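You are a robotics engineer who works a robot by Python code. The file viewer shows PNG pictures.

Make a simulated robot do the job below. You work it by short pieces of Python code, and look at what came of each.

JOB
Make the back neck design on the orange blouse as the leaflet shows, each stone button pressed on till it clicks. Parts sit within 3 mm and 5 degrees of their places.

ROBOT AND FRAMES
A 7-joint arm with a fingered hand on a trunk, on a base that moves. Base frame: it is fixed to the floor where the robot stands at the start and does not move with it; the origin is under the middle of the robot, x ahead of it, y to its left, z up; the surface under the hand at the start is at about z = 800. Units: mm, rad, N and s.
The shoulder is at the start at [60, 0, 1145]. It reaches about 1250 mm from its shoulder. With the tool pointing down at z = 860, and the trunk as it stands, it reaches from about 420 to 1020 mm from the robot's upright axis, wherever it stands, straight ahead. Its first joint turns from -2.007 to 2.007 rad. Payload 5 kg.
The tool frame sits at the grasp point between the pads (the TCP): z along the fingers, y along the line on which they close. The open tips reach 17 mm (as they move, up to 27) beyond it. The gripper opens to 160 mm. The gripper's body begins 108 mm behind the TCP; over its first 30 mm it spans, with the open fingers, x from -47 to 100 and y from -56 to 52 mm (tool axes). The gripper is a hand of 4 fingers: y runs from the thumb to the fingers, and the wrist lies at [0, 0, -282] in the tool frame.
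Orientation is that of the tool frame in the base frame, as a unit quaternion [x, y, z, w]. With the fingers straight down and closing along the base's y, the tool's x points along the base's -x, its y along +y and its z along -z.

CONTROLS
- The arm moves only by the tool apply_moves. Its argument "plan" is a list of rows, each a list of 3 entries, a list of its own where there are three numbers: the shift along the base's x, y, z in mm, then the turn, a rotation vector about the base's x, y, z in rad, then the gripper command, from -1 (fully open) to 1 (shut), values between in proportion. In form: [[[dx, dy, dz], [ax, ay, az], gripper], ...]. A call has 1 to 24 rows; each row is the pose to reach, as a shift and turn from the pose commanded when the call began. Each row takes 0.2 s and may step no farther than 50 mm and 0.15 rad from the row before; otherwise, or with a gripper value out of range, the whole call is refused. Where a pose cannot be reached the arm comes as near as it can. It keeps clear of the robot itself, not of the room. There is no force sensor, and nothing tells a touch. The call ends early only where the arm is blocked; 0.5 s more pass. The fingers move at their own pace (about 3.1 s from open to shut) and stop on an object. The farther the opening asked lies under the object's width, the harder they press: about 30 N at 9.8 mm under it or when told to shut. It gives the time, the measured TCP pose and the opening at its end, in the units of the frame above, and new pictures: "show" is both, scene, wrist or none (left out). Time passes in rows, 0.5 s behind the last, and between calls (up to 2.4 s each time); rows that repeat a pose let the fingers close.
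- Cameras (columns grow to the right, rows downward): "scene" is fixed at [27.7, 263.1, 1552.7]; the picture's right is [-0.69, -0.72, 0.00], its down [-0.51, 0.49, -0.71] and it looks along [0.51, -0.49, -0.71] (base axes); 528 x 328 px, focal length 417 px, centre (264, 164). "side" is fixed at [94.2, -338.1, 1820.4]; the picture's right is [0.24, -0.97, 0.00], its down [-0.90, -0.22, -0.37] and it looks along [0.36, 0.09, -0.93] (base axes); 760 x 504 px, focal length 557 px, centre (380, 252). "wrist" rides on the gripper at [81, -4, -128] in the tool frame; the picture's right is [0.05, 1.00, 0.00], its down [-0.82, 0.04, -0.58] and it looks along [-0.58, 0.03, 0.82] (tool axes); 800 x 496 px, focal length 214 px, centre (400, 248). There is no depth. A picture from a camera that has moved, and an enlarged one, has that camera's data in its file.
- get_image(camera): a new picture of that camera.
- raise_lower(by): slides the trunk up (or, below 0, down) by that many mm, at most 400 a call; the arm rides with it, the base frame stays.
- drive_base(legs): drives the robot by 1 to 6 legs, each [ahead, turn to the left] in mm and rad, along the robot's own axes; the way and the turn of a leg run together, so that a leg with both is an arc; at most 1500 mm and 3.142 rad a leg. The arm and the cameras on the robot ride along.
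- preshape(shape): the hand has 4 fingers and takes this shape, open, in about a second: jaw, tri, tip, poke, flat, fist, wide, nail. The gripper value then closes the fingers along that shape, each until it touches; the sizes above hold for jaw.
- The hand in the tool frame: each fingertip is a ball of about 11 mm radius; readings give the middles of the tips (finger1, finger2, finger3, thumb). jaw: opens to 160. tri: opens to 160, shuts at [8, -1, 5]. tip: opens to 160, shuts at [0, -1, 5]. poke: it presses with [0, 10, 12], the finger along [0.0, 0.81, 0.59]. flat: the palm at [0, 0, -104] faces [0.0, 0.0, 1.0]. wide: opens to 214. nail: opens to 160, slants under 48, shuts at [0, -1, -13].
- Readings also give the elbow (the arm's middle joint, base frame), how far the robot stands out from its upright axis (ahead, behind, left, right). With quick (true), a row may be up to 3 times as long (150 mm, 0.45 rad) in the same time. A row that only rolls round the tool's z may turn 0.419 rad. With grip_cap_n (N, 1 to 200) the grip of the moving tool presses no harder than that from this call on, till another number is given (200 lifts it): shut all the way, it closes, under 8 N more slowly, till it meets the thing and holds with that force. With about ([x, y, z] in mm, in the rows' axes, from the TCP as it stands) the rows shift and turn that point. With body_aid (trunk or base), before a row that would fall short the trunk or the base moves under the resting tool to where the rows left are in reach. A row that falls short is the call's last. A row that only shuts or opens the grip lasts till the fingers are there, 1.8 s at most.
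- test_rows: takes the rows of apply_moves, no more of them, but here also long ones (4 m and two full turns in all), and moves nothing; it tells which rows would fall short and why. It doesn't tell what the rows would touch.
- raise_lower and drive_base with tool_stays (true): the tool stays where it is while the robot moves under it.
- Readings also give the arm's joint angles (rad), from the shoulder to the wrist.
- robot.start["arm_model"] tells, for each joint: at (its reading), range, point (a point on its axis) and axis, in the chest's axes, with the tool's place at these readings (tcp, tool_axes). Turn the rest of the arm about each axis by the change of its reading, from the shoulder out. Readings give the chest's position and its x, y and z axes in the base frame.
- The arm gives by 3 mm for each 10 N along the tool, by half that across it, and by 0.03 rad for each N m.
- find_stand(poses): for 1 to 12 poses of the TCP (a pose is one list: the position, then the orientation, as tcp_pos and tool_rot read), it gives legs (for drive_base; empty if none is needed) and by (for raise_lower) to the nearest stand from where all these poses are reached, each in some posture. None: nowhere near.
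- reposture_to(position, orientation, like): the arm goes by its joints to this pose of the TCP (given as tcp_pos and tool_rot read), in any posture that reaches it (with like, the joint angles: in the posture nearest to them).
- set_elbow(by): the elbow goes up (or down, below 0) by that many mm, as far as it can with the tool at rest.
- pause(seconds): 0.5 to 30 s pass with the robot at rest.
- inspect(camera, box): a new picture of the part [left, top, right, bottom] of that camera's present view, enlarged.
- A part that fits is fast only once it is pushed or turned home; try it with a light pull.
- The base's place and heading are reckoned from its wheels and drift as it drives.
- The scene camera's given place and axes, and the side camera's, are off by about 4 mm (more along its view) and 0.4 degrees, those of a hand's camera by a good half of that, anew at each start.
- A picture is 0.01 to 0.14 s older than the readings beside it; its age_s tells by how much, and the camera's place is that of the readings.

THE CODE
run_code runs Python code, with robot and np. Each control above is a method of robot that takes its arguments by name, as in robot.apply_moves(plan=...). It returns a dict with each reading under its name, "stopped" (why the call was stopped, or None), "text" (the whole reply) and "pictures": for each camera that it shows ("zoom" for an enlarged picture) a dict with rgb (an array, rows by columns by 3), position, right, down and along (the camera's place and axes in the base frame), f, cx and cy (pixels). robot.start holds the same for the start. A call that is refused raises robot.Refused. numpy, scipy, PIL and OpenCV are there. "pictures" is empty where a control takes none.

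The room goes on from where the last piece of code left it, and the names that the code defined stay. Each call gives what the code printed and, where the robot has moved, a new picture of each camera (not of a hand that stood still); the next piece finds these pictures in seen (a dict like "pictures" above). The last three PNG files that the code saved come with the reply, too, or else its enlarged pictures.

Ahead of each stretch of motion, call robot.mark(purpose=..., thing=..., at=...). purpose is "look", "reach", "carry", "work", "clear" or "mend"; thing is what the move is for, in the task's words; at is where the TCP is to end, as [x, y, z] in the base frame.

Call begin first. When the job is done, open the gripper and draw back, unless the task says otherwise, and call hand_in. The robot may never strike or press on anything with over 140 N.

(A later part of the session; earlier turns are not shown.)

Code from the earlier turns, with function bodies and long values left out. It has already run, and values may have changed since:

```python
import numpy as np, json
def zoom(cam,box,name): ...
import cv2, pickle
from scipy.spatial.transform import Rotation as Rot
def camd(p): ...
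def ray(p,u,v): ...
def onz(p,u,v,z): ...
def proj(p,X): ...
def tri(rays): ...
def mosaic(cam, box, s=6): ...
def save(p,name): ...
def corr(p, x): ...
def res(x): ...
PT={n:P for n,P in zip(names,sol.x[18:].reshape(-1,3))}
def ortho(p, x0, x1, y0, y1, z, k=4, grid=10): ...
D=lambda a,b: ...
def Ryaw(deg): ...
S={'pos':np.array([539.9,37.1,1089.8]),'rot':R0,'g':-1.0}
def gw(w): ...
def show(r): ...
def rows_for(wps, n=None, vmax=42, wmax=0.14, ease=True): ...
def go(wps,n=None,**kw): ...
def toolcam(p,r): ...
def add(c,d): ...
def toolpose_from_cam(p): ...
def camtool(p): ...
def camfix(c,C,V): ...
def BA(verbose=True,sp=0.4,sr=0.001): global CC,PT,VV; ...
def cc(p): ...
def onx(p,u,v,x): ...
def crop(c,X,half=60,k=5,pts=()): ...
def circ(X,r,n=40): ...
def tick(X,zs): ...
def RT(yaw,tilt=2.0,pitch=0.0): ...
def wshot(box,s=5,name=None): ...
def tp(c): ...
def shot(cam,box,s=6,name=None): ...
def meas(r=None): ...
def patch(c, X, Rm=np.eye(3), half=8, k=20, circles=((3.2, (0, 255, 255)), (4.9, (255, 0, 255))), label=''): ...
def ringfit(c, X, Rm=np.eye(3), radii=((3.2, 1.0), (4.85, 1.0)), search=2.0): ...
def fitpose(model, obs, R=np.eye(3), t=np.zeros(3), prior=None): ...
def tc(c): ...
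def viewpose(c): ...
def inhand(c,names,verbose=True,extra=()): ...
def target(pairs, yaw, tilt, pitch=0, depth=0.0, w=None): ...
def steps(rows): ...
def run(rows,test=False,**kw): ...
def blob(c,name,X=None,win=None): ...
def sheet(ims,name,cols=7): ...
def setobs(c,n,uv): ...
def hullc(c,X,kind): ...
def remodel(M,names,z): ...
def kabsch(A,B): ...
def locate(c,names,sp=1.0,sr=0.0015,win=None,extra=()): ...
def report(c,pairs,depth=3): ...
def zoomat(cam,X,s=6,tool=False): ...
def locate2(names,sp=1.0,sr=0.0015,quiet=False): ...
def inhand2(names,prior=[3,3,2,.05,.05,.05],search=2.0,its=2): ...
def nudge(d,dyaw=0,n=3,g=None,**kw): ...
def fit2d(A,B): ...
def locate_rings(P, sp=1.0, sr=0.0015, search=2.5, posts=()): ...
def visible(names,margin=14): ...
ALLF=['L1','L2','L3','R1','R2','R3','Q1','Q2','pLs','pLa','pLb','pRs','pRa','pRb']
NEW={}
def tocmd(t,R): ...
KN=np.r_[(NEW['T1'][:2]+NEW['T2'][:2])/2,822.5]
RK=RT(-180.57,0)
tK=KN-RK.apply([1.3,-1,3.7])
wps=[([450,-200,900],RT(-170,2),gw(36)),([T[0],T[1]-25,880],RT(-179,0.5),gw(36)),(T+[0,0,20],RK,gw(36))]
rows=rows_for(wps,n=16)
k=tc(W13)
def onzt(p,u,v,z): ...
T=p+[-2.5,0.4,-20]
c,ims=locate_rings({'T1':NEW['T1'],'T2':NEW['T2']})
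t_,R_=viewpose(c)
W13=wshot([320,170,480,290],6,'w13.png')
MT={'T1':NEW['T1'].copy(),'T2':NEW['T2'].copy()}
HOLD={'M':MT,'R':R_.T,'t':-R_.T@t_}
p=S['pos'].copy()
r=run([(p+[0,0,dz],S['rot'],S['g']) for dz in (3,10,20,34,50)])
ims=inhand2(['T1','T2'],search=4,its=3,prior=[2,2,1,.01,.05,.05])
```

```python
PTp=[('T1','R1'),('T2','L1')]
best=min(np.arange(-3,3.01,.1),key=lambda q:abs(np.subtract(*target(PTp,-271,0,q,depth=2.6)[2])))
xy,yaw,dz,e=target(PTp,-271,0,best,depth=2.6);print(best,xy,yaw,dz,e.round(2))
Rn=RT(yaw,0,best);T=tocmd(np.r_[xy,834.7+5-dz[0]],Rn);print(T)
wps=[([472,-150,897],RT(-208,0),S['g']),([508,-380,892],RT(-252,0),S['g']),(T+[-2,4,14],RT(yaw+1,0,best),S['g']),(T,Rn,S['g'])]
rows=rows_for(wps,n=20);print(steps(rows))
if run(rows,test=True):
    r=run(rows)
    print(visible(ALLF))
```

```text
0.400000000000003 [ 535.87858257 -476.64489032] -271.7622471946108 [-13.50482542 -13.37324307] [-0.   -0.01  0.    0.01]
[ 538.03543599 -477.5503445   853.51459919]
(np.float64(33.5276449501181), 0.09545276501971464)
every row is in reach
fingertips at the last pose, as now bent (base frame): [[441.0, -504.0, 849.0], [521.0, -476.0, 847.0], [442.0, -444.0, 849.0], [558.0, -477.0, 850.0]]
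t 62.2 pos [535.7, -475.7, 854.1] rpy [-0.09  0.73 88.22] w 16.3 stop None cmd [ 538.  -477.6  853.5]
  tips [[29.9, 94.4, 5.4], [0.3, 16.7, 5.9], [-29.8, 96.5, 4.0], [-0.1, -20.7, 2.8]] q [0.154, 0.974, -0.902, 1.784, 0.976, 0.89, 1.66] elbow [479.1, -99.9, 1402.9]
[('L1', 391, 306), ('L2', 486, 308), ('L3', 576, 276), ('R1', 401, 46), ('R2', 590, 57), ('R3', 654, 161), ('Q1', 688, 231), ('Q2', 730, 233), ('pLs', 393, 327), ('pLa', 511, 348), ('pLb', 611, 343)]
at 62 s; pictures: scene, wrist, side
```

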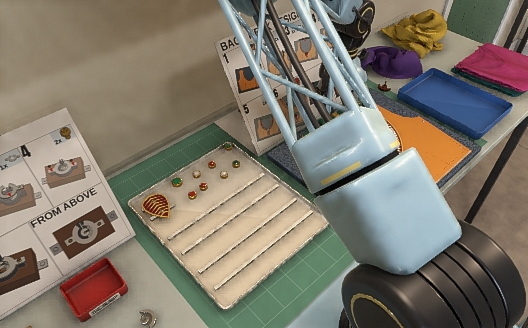

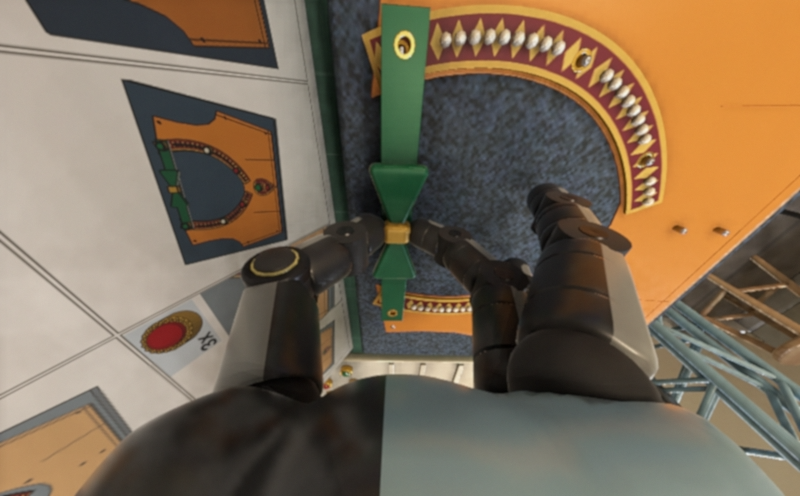

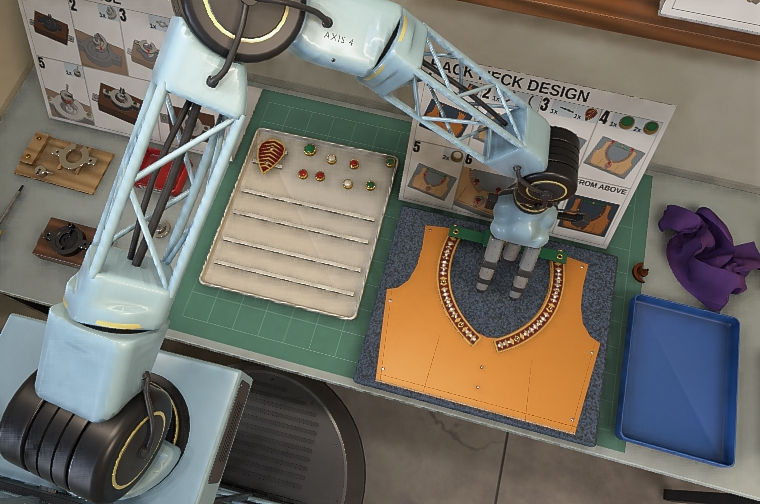

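```python
def holes_tri(c,pairs,depth,cams=('side',)):
    t,R=viewpose(c);M=HOLD['M'];ims=[];W={}
    for h,p in pairs:
        Xt=HOLD['R']@M[h]+HOLD['t'];X=R@Xt+t;rays=[]
        zs=[cc(zoomat('wrist',Xt,tool=True))]+[cc(zoomat(cm,X)) for cm in cams]
        for it in range(2):
            rays=[];im=[]
            for k in zs:
                uv,P=ringfit(k,X,search=2.5);rays.append(ray(k,*uv));im.append(cv2.resize(patch(k,P,label=h),(200,200),interpolation=cv2.INTER_AREA))
            X2,e=tri(rays)
            if it==0: X0=X
            X=X2
        ims+=im;W[h]=X;print(h,'tri',X.round(2),np.round(e,2),'vs model',(X-X0).round(2),'| bottom minus',p,(X-[0,0,depth]-PT[p]).round(2))
    A=[W[h] for h,_ in pairs];B=[PT[p] for _,p in pairs]
    R2,t2,th,e=fit2d(A,B);d=(R2@t+t2-t)[:2];print('need',d.round(2),round(th,2))
    return d,th,ims,W
c,ims=locate2(['Q1','Q2','pLs']); ims+=inhand2(['T1','T2'],prior=[1,1,.5,.01,.05,.05]); report(c,PTp,2.6)
d,dy,i2,W=holes_tri(c,PTp,2.6);sheet(ims+i2,'t.png',5)
```

```text
view [-0.49 -0.97  0.36] [-0.6  1.7 -0.6] res [ 0.  -0.4  0.1  0.6 -0.1 -0.4]
holes in tool {'T1': [101.25, -2.13, 11.63], 'T2': [-97.72, -1.44, 10.05]} change [-0.   -0.02  0.01] res [-0.  0.  0.  0.]
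T1 bottom minus R1 tip [-1.79 -0.33  6.27]
T2 bottom minus L1 tip [-1.31 -0.33  5.44]
tool [ 534.3  -476.79  854.  ] [-7.000e-02  7.000e-01  8.811e+01] need dxy [1.54 0.32] dyaw 0.14
T1 tri [ 533.14 -577.88  845.18] [0.06 0.06] vs model [0.03 0.32 1.57] | bottom minus R1 [-1.76  0.    7.84]
T2 tri [ 539.07 -379.07  842.66] [0.12 0.12] vs model [ 0.1   0.23 -0.09] | bottom minus L1 [-1.21 -0.08  5.36]
need [1.48 0.03] 0.16
at 62 s; pictures: t.png
```

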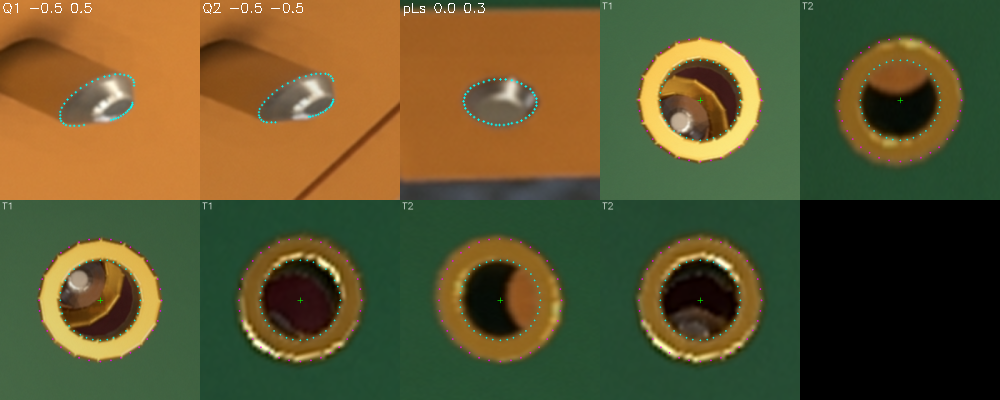

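```python
r=go([(S['pos']+[1.4,0.0,-4.3],RT(yaw+0.12,0,-0.2),S['g'])],n=3)
c,ims=locate2(['Q1','Q2','pLs'])
d,dy,i2,W=holes_tri(c,PTp,2.6);sheet(ims+i2,'t.png',7)
if np.linalg.norm(d)<1.3 and abs(dy)<0.45:
    p=S['pos'].copy();Rn=Rot.from_euler('z',dy*.8,degrees=True)*S['rot']
    drop=min(W['T1'][2],W['T2'][2])-829.6;print('drop',drop)
    r=run([(p+[d[0]*.8,d[1]*.8,-drop*a],Rn,S['g']) for a in (0.07,0.2,0.36,0.52,0.68,0.85,1.0)])
    c,ims=locate2(['Q1','Q2','pLs'])
    d,dy,i2,W=holes_tri(c,PTp,2.6);sheet(i2,'t2.png',7)
```

```text
t 63.1 pos [539.2, -477.3, 850.0] rpy [-0.16 -0.   88.22] w 16.3 stop None cmd [ 539.4 -477.6  849.2]
  tips [[29.9, 94.4, 5.4], [0.3, 16.7, 5.9], [-29.8, 96.5, 4.0], [-0.1, -20.7, 2.8]] q [0.164, 0.983, -0.894, 1.77, 0.977, 0.901, 1.663] elbow [478.8, -103.8, 1400.5]
view [-0.65 -0.75  0.09] [-0.7  2.  -0.5] res [-0.1 -0.1  0.2  0.4 -0.  -0.5]
T1 tri [ 536.08 -578.59  840.27] [0.05 0.05] vs model [-0.01  0.3   1.65] | bottom minus R1 [ 1.18 -0.72  2.93]
T2 tri [ 541.86 -379.75  839.9 ] [0.08 0.08] vs model [ 0.1   0.25 -0.14] | bottom minus L1 [ 1.58 -0.75  2.59]
need [-1.38  0.73] 0.12
at 63 s; pictures: scene, wrist, side, t.png
```

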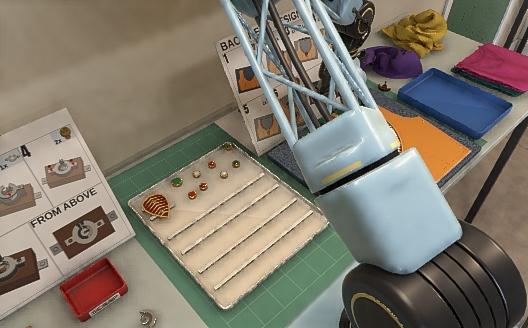

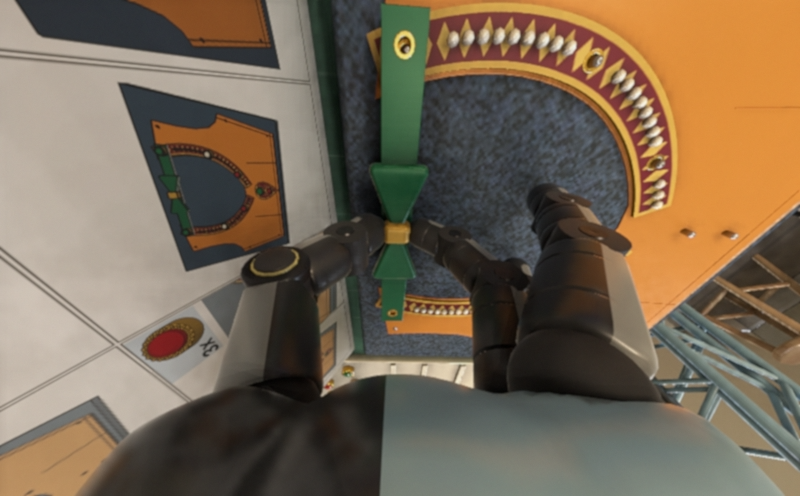

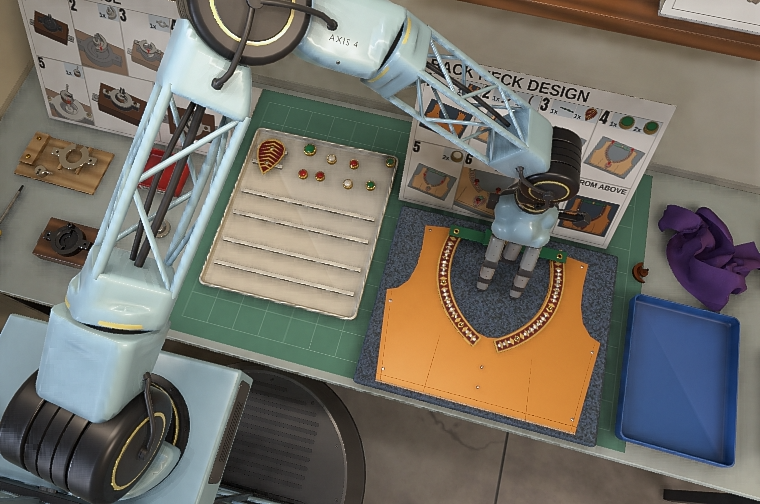

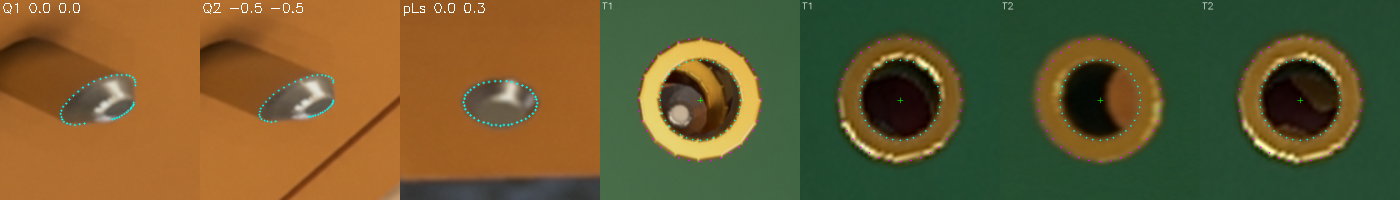

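```python
p=S['pos'].copy();Rn=Rot.from_euler('z',0.08,degrees=True)*S['rot']
drop=10.0
r=run([(p+[-1.2,0.65,-drop*a],Rn,S['g']) for a in (0.04,0.14,0.3,0.48,0.66,0.85,1.0)])
c,ims=locate2(['Q1','Q2','pLs'])
d,dy,i2,W=holes_tri(c,PTp,2.6);sheet(i2,'t2.png',7)
```

```text
t 64.7 pos [538.0, -476.0, 841.7] rpy [-2.400e-01 -8.000e-02  8.822e+01] w 16.2 stop None cmd [ 538.2 -476.9  839.2]
  tips [[29.9, 94.4, 5.4], [0.3, 16.7, 5.9], [-29.8, 96.5, 4.0], [-0.6, -19.7, 3.4]] q [0.171, 0.99, -0.881, 1.775, 0.988, 0.885, 1.653] elbow [481.1, -104.5, 1394.0]
view [-0.59 -0.37 -0.2 ] [-0.3  0.8  0. ] res [-0.2 -0.2  0.3  0.3  0.1 -0.2]
T1 tri [ 534.64 -577.59  831.72] [0.1 0.1] vs model [-0.04  0.4   1.92] | bottom minus R1 [-0.26  0.29 -5.62]
T2 tri [ 540.47 -378.76  831.16] [0.12 0.12] vs model [ 0.03  0.33 -0.02] | bottom minus L1 [ 0.19  0.23 -6.14]
need [ 0.03 -0.27] 0.13
at 65 s; pictures: scene, wrist, side, t2.png
```

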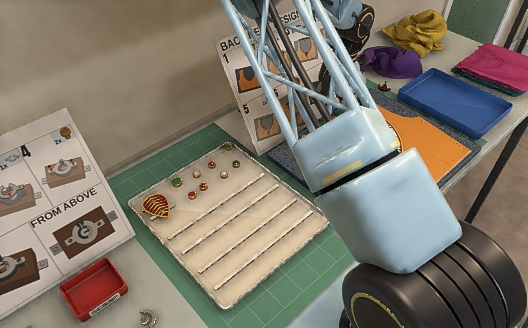

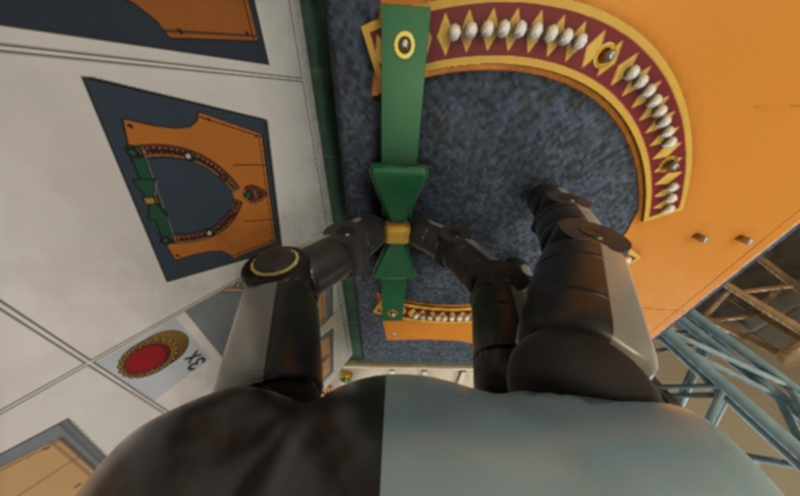

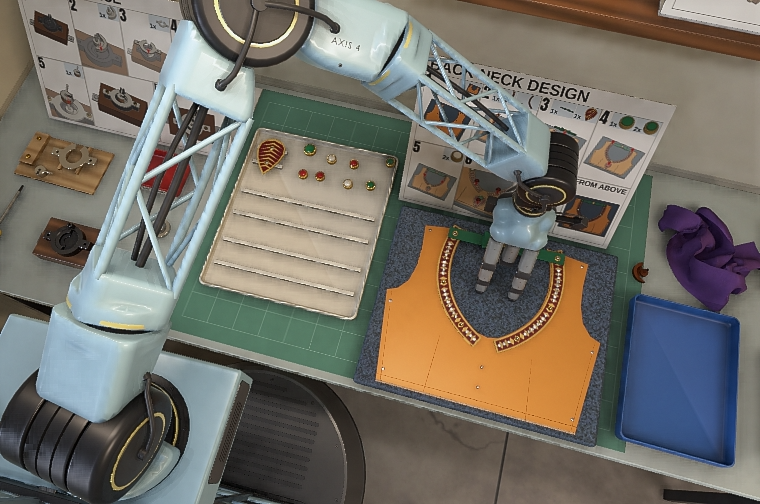

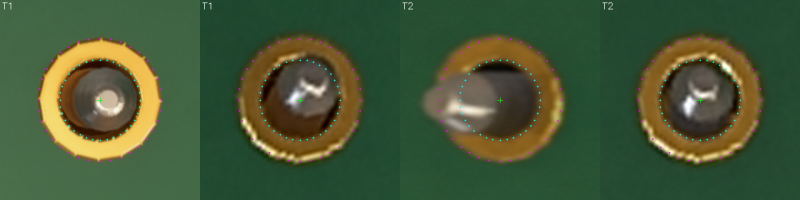

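```python
robot.mark(purpose='clear',thing='bow band',at=[530,-477,890])
r=run([(S['pos'],S['rot'],gw(34))])
p=S['pos'].copy()
r=run([(p+[dx,0,dz],S['rot'],gw(34)) for dx,dz in ((0,4),(0,13),(-2,30),(-8,52))])
c,ims=locate2(['Q1','Q2','pLs'])
def ring_tri(X,cams=('wrist','side')):
    zs=[cc(zoomat(cm,X)) for cm in cams];ims=[]
    for it in range(2):
        rays=[];ims=[]
        for k in zs:
            uv,P=ringfit(k,X,search=2.0);rays.append(ray(k,*uv));ims.append(cv2.resize(patch(k,P),(200,200),interpolation=cv2.INTER_AREA))
        X,e=tri(rays)
    return X,e,ims
ims=[]
for n,z in(('R1',829.5),('L1',829.5),('R2',826.6),('R3',826.6)):
    X,e,i2=ring_tri(np.r_[PT[n][:2],z]);ims+=i2;print(n,X.round(2),np.round(e,2),(X-PT[n]).round(2))
sheet(ims,'t.png',8)
```

```text
t 66.8 pos [537.9, -476.6, 839.6] rpy [ 0.   -0.16 88.22] w 33.8 stop None cmd [ 538.2 -476.9  839.2]
  tips [[30.2, 121.4, -13.0], [0.3, 25.0, 5.3], [-30.4, 123.6, -14.3], [-0.5, -27.0, 2.7]] q [0.175, 0.993, -0.88, 1.77, 0.986, 0.892, 1.655] elbow [478.9, -107.9, 1391.9]
t 68.1 pos [531.6, -475.2, 892.1] rpy [ 0.   -0.16 88.22] w 34.3 stop None cmd [ 530.2 -476.9  891.2]
  tips [[30.2, 124.8, -15.0], [-0.1, 27.5, 7.1], [-29.6, 123.0, -13.4], [-0.2, -30.7, 3.8]] q [0.143, 0.922, -0.932, 1.787, 0.92, 0.939, 1.684] elbow [461.2, -95.8, 1425.2]
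view [-0.53 -1.49  0.37] [ 0.1 -0.6 -0.5] res [ 22.2 -27.8  -2.4   2.2  -0.2   0.2]
R1 [ 534.44 -578.1   830.22] [0.18 0.18] [-0.46 -0.23 -4.52]
L1 [ 540.42 -379.09  829.85] [0.09 0.09] [ 0.15 -0.1  -4.85]
R2 [ 434.66 -576.56  827.25] [0.15 0.15] [ 0.5  -0.59 -4.55]
R3 [ 364.51 -526.03  827.04] [0.16 0.16] [ 0.35 -0.77 -4.76]
at 68 s; pictures: scene, wrist, side, t.png
```

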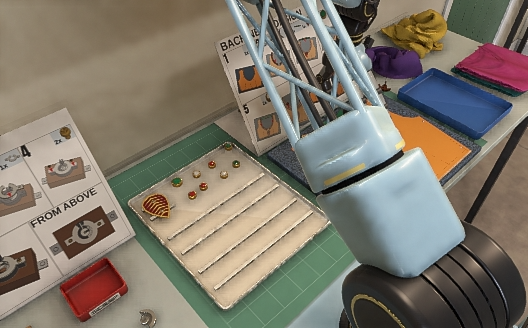

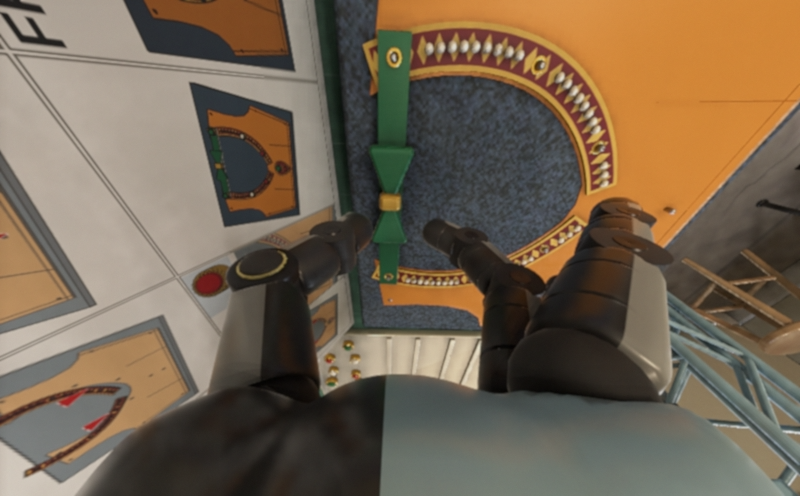

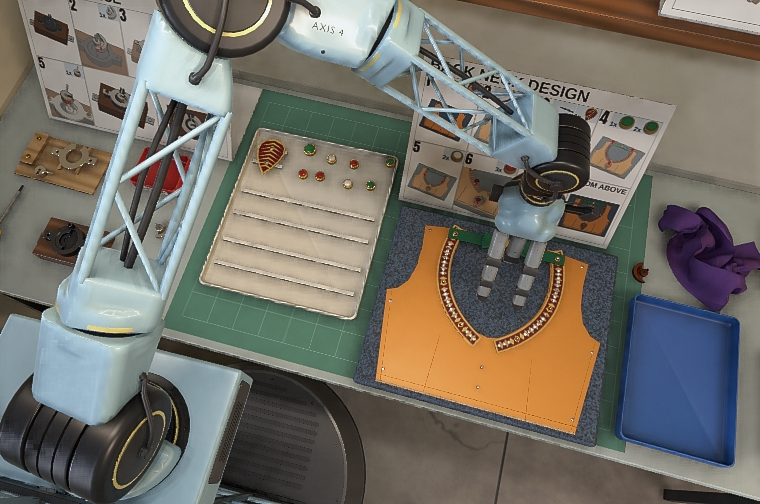

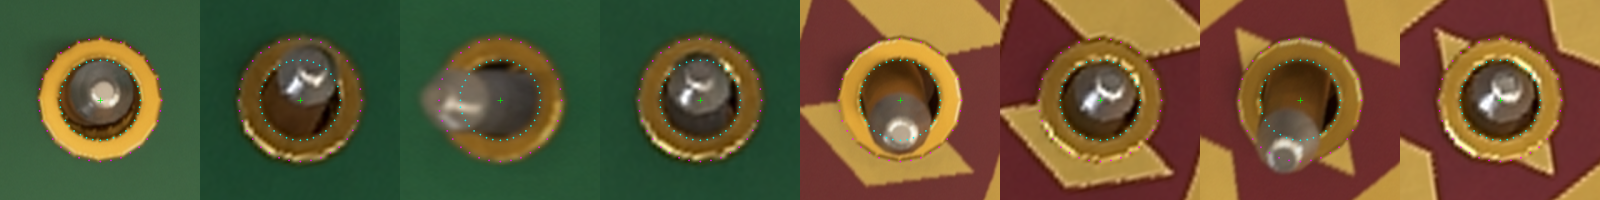

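```python
def tips_tool(w): return np.array([1.8,-(w/2+12.5),2.5]),np.array([1.8,w/2+10.5,4.5])
TH=np.array([669.6,59.6,819.8]);FI=np.array([625.3,-6.0,819.8])
u=(FI-TH)/np.linalg.norm(FI-TH);yawP=np.degrees(np.arctan2(-u[0],u[1]))-360;print(yawP)
RP=RT(yawP,1.5);wP=63
tP=(TH-1.5*u)-RP.apply(tips_tool(wP)[0]);print(tP,tP+RP.apply(tips_tool(wP)[1]))
T=tocmd(tP,RP)-[1.5,0,0]
robot.mark(purpose='reach',thing='pendant',at=T.round(1).tolist())
def settle(rows,T,R,g,fr=(0.55,0.85,1.0)):
    p=rows[-1][0];return rows+[(p+(T-p)*a,R,g) for a in fr]
wps=[([524,-330,902],RT(-256,0.5),gw(wP)),([560,-125,898],RT(-230,1),gw(wP)),([T[0]-8,T[1]-12,868],RT(yawP-1.5,1.5),gw(wP)),(T+[0,0,24],RP,gw(wP))]
rows=settle(rows_for(wps,n=20),T+[0,0,16],RP,gw(wP));print(steps(rows))
if run(rows,test=True): r=run(rows)
c,ims=locate_rings({'P1':NEW['P1'],'P2':NEW['P2']})
W15=wshot([270,130,530,330],4,'w15.png')
t=shot('scene',[125,150,215,225],12,'t.png')
```

```text
-214.03134879167473
[644.36837327  25.45300467 823.45092904] [622.29707073 -10.44677563 820.0519029 ]
(np.float64(32.18712999561317), 0.06454688309009837)
every row is in reach
fingertips at the last pose, as now bent (base frame): [[600.0, -94.0, 858.0], [629.0, 3.0, 833.0], [551.0, -60.0, 857.0], [662.0, 52.0, 835.0]]
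t 73.0 pos [645.8, 28.2, 840.6] rpy [ 1.7000e+00 -8.0000e-02  1.4603e+02] w 61.4 stop None cmd [646.1  25.3 839.7]
  tips [[30.2, 124.8, -15.0], [-0.5, 40.6, 7.1], [-29.6, 123.0, -13.4], [-0.7, -43.7, 4.8]] q [-0.611, 0.803, -0.703, 2.002, 0.81, 0.663, 1.541] elbow [387.7, 194.6, 1465.3]
view [ 0.36 -0.48  0.05] [-0.  0.  0.] res [-0.1 -0.2  0.2  0.2]
tool [644.09  26.17 840.16] [ 1.8100e+00 -1.3000e-01  1.4595e+02] cmd [646.14  25.34 839.75]
at 73 s; pictures: scene, wrist, side, w15.png, t.png
```

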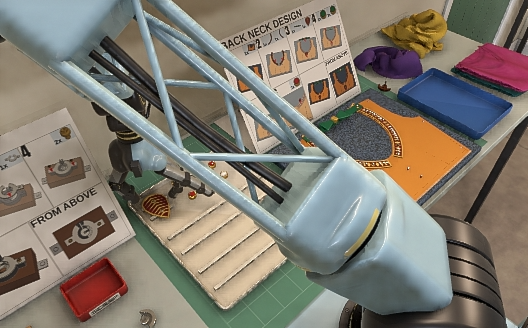

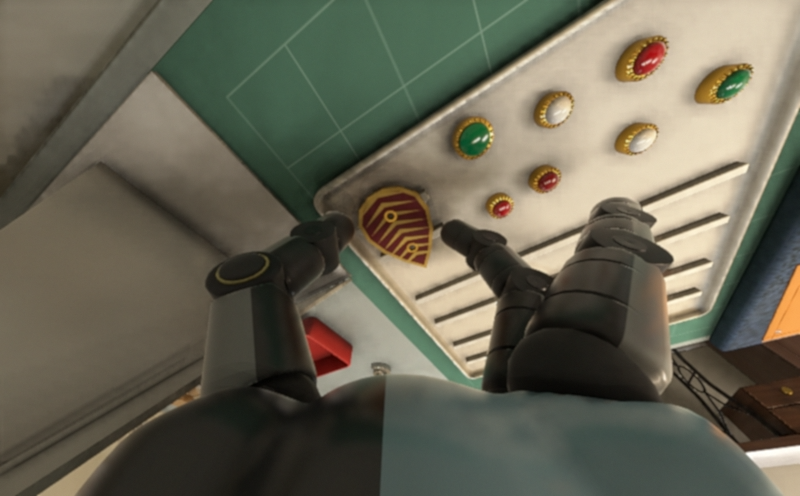

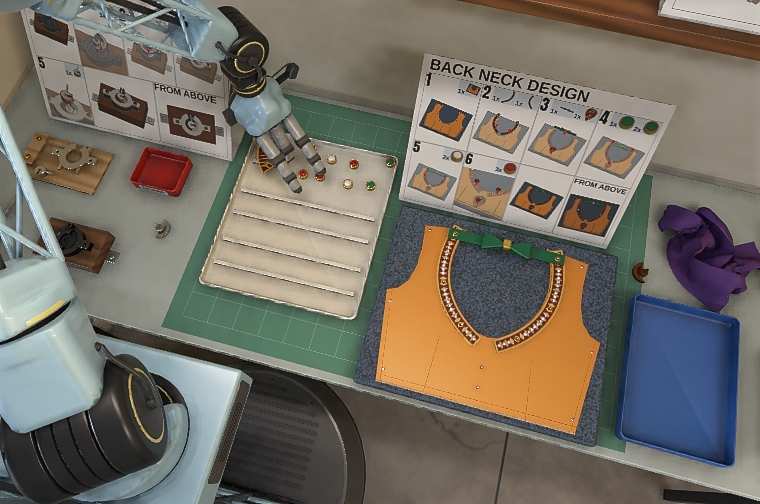

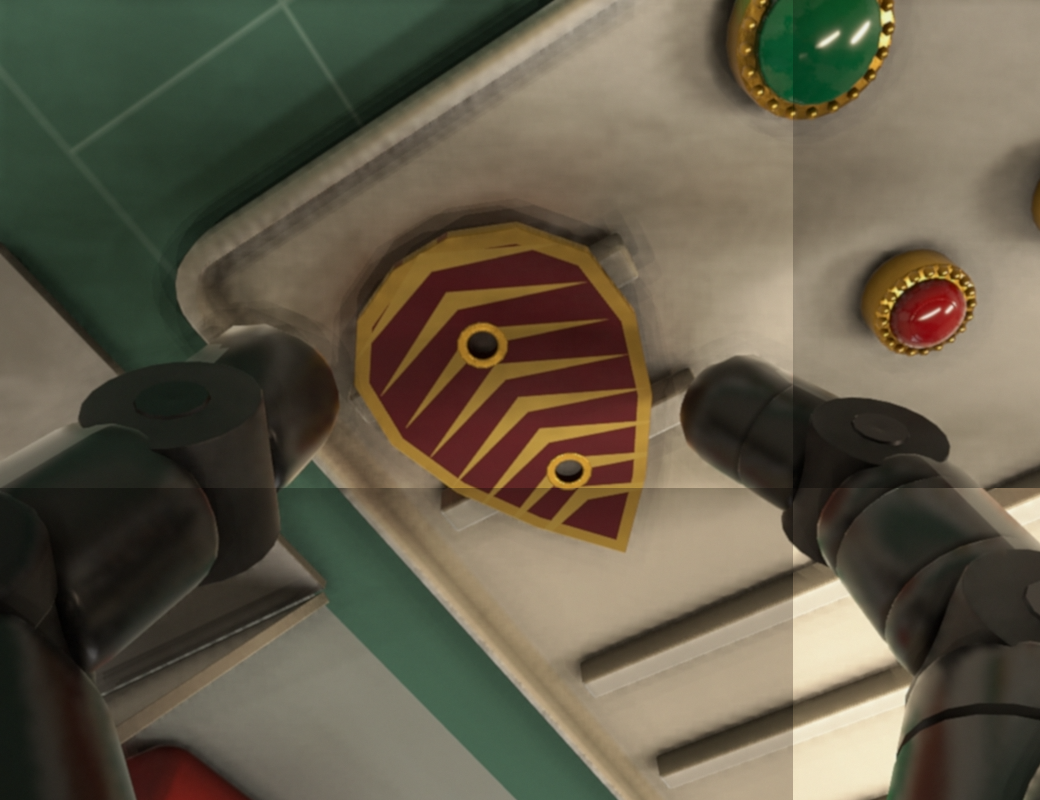

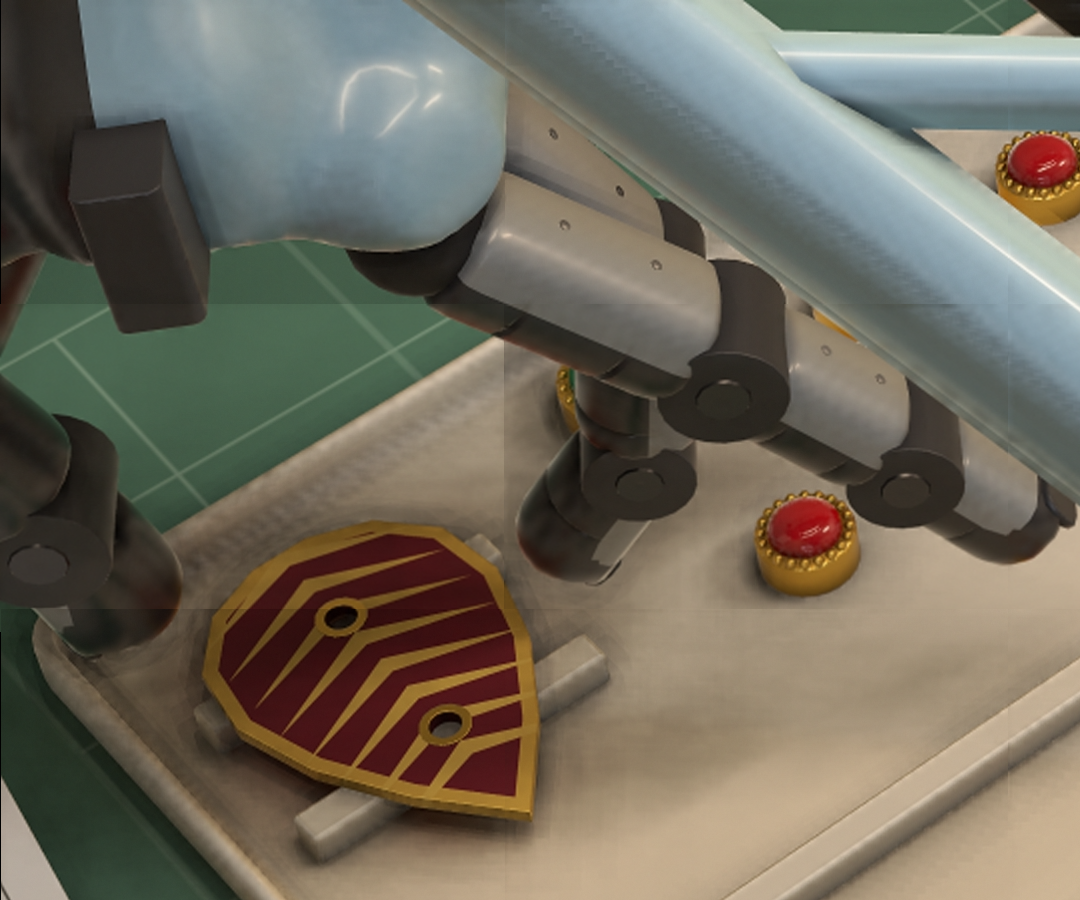

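```python
T15=t
t_,R_=viewpose(c)
def sphere_overlay(k,X,rad,half=90,z=3):
    d=X-k['position'];L=np.linalg.norm(d);d/=L;a=np.cross(d,[0,0,1.]);a/=np.linalg.norm(a);b=np.cross(d,a)
    an=np.arange(48)*np.pi/24;rr=rad/np.sqrt(1-(rad/L)**2)
    return crop(k,X,half,z,[(X+rr*(np.outer(np.cos(an),a)+np.outer(np.sin(an),b)),(0,255,255))])
ims=[]
for tip,rad in ((np.array([1.8,-43.7,4.8-1.3]),12),(np.array([1.8,40.6,7.1-1.3]),11)):
    X=R_@tip+t_;print(X.round(1))
    ims+=[sphere_overlay(cc(W15),X,rad),sphere_overlay(cc(T15),X,rad)]
sheet(ims,'t.png',2)
```

```text
[670.   61.3 835.3]
[622.8  -8.6 835.6]
at 73 s; pictures: t.png
```

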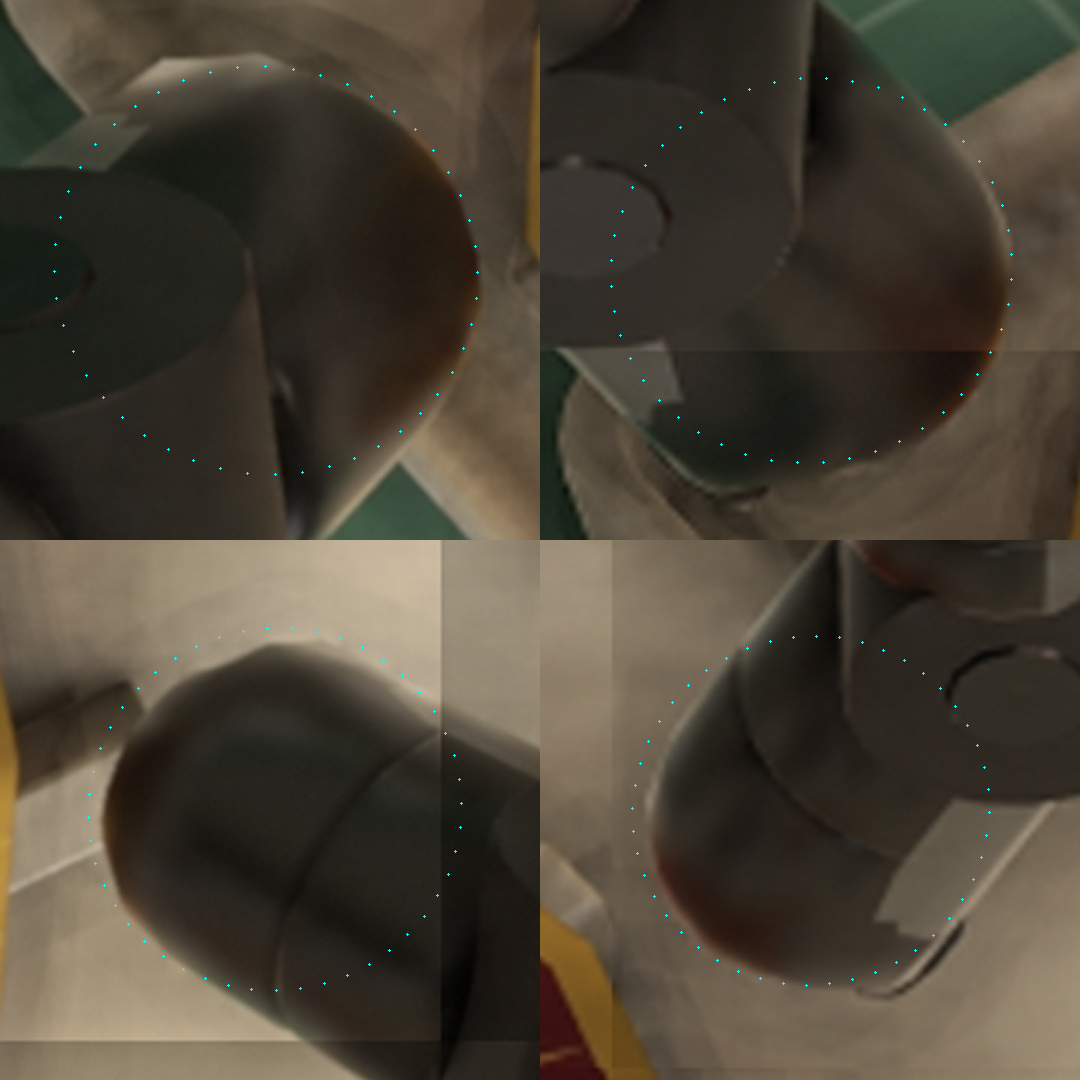

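```python
p=S['pos'].copy();T=p+[0.3,-0.3,-15.3]
r=run([(p+(T-p)*a,RP,S['g']) for a in (0.2,0.5,0.78,0.94,1.0)])
c,ims=locate_rings({'P1':NEW['P1'],'P2':NEW['P2']});t_,R_=viewpose(c)
def tipsw(r=None):
    r=r or S['last'];return [(R_@(np.array(r['fingertips'][i])*[0,1,1]+[1.8,0,-1.3])+t_).round(1) for i in(3,1)]
print(tipsw())
W15=wshot([300,150,500,300],5,'w15.png')
```

```text
t 74.3 pos [645.6, 26.5, 825.2] rpy [ 1.7000e+00 -8.0000e-02  1.4592e+02] w 61.3 stop None cmd [646.4  25.  824.4]
  tips [[30.2, 124.8, -15.0], [-0.5, 40.6, 7.1], [-29.6, 123.0, -13.4], [-0.7, -43.7, 4.8]] q [-0.59, 0.826, -0.679, 1.998, 0.831, 0.641, 1.522] elbow [398.6, 196.4, 1460.5]
view [ 1.69 -1.26 -0.97] [-0.  -0.1  0.3] res [-0.5  0.1  0.6 -0.4]
tool [645.34  23.68 824.51] [  1.66  -0.2  145.86] cmd [646.44  25.04 824.45]
[array([671.3,  58.7, 819.7]), array([623.9, -11.1, 819.9])]
at 74 s; pictures: scene, wrist, side, w15.png
```

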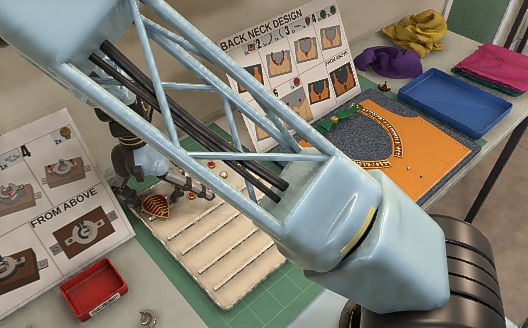

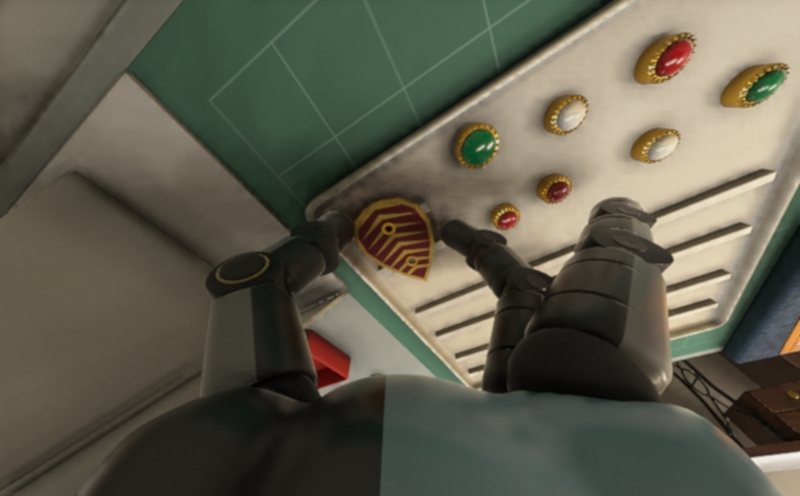

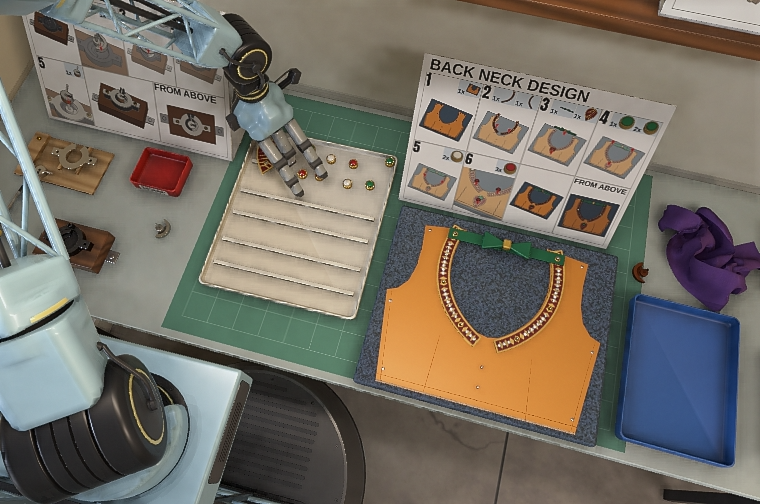

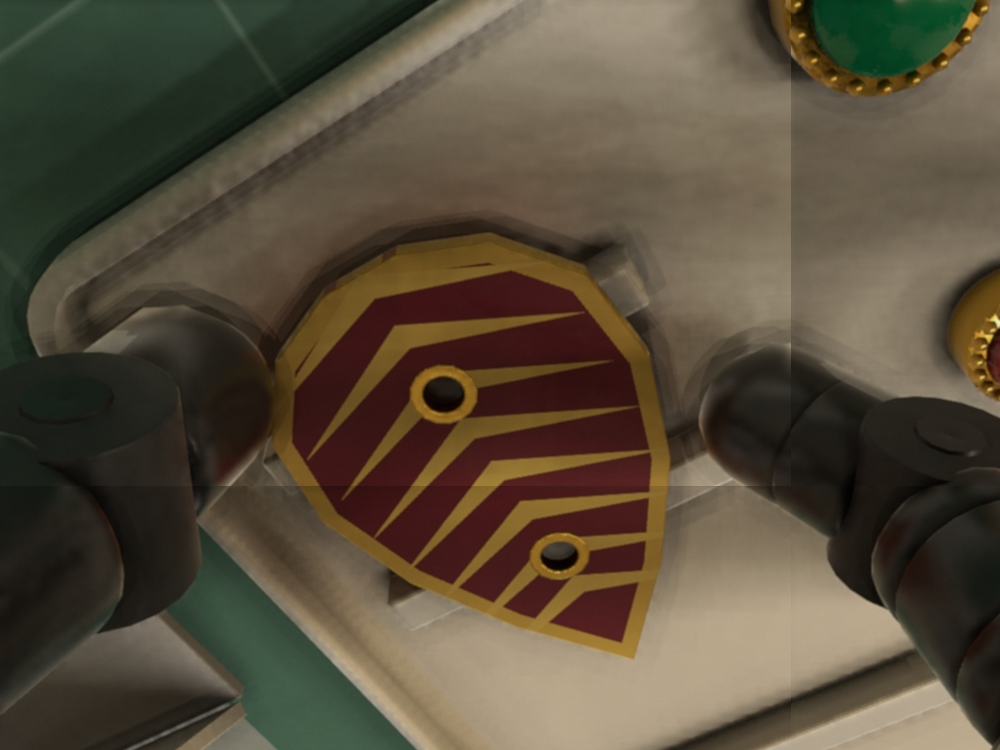

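```python
MP={'P1':NEW['P1'].copy(),'P2':NEW['P2'].copy(),'Ptip':np.array([586.3,29.8,815.2]),'Pl':np.array([640,58.2,815.2]),'Pr':np.array([639.8,0.3,815.2])}
HOLD={'M':MP,'R':R_.T,'t':-R_.T@t_}
r=run([(S['pos']+[0.3,1.2,0],S['rot'],1.0)]*2,grip_cap_n=9)
robot.mark(purpose='carry',thing='pendant',at=[294,-476,842])
p=S['pos'].copy()
r=run([(p+[dx,0,dz],S['rot'],S['g']) for dx,dz in ((0,3),(0,9),(0,17),(-2,28),(-5,40))])
W16=wshot([300,150,500,300],5,'w16.png')
T16=shot('scene',[125,140,215,225],12,'t.png')
```

```text
t 75.1 pos [646.1, 27.6, 825.7] rpy [ 1.7000e+00 -8.0000e-02  1.4603e+02] w 51.8 stop None cmd [646.7  26.2 824.4]
  tips [[30.2, 124.8, -15.0], [0.4, 37.1, 6.8], [-29.6, 123.0, -13.4], [0.1, -38.7, 4.3]] q [-0.593, 0.826, -0.679, 1.997, 0.831, 0.641, 1.525] elbow [394.7, 196.8, 1462.6]
t 76.7 pos [639.7, 28.1, 863.4] rpy [ 1.8100e+00 -5.0000e-02  1.4603e+02] w 20.8 stop None cmd [641.7  26.2 864.4]
  tips [[29.8, 123.2, -14.9], [-0.2, 19.9, 6.7], [-29.6, 123.0, -13.4], [-0.6, -25.1, 4.1]] q [-0.635, 0.764, -0.731, 2.018, 0.775, 0.682, 1.564] elbow [373.1, 195.5, 1483.0]
at 77 s; pictures: scene, wrist, side, w16.png, t.png
```

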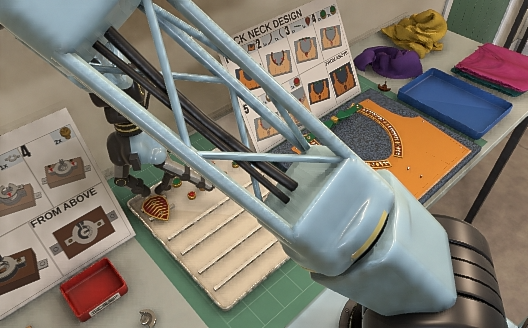

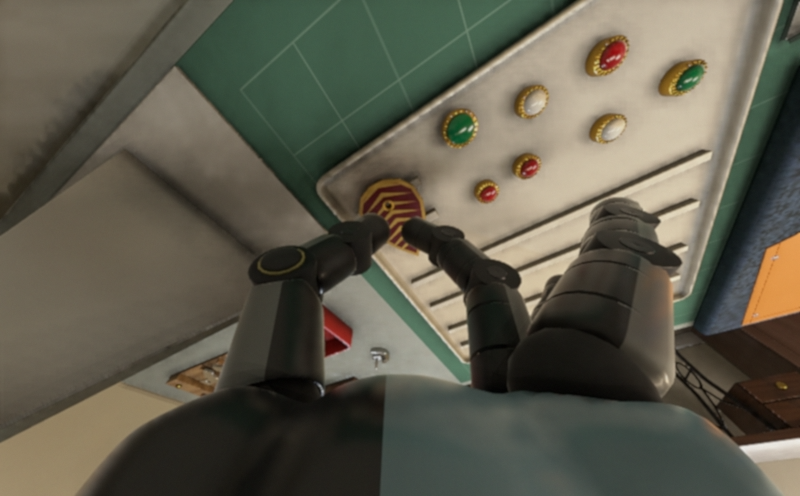

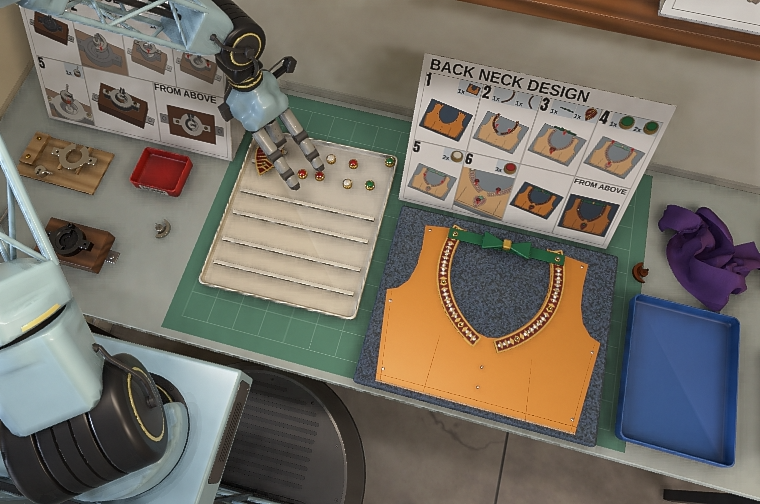

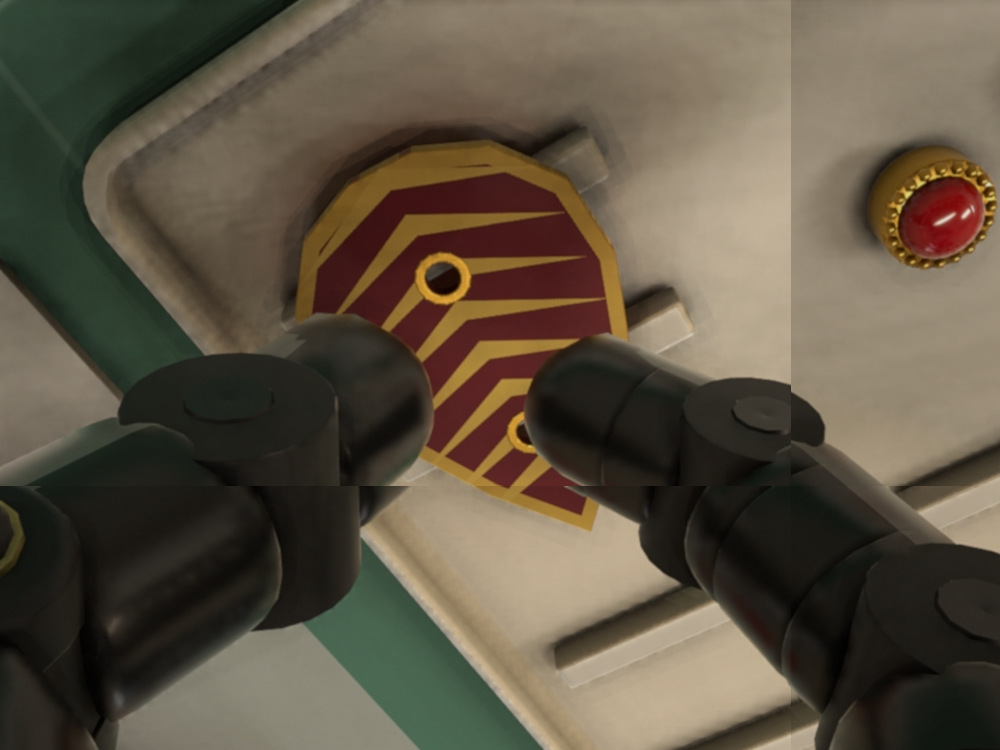

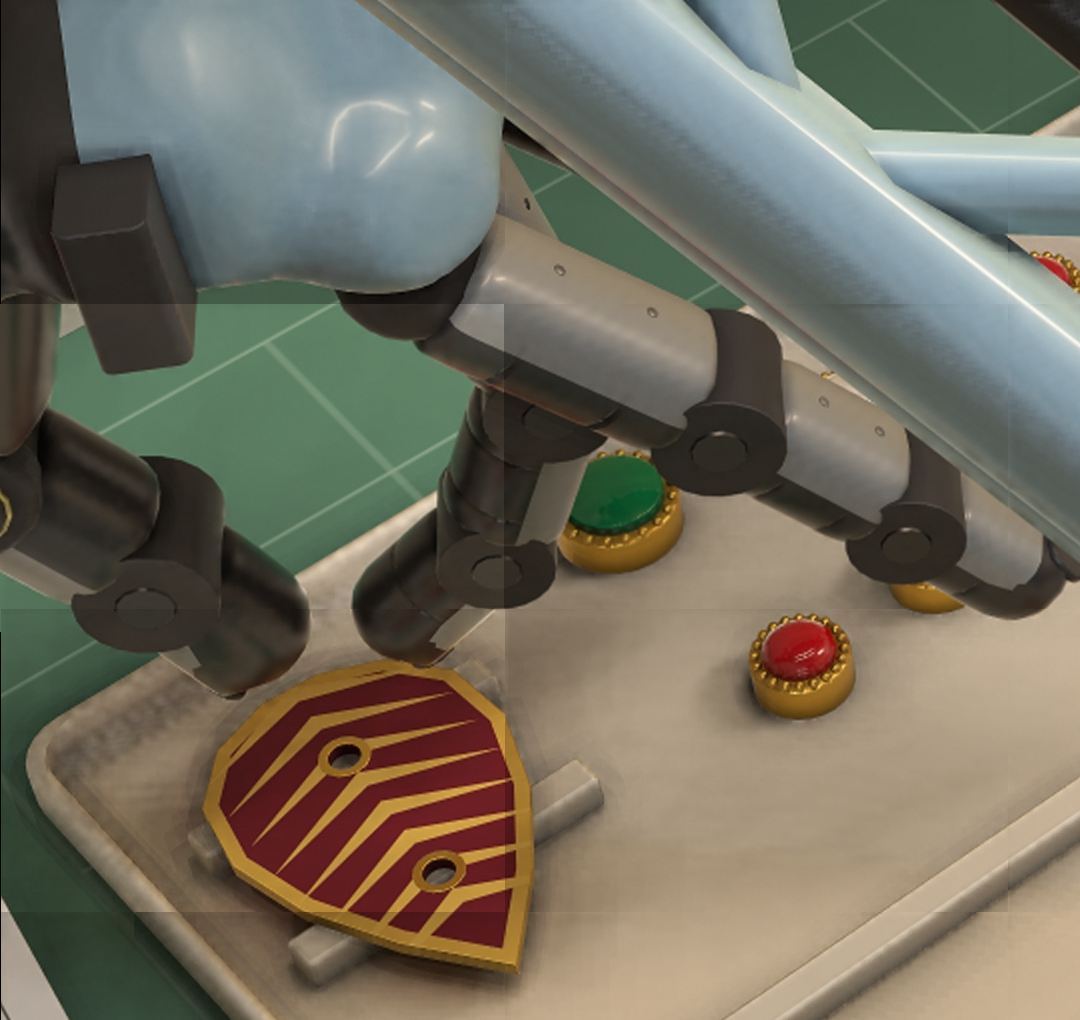

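```python
k=cc(T16)
N2={n:ringfit(k,onz(k,u,v,815.53))[1] for n,(u,v) in {'P1':(345,757),'P2':(440,871)}.items()}
Rp,tp_,th,e=fit2d([NEW['P1'],NEW['P2']],[N2['P1'],N2['P2']]);print(N2,th,e)
OUT=np.array([(672.2,34.5),(667.5,46.8),(656,56),(640,58.3),(623,53.3),(603,42.5),(586,29.8),(603,16.8),(623,5.8),(640,0.3),(655.5,2.3),(667,11.3),(672,23.5)]);OUT=np.c_[OUT,np.full(13,815.2)]
O2=OUT@Rp.T+tp_;print(O2[:,:2].round(1).tolist())
im=ortho(k,570,700,-25,95,815.2,k=7,grid=10)
for P in O2: cv2.circle(im,(int((95-P[1])*7),int((700-P[0])*7)),3,(255,0,255),-1)
save(im,'t.png')
```

```text
{'P1': array([645.48096072,  31.36355302, 815.53      ]), 'P2': array([609.53496376,  33.96078363, 815.53      ])} -3.5825995225310634 [[-0.01030781  0.00074478]
 [ 0.01030781 -0.00074478]]
[[668.0, 35.3], [664.0, 47.9], [653.1, 57.8], [637.3, 61.1], [620.0, 57.2], [599.4, 47.6], [581.6, 36.0], [597.8, 22.0], [617.1, 9.8], [633.7, 3.2], [649.3, 4.2], [661.3, 12.5], [667.1, 24.4]]
at 77 s; pictures: t.png
```

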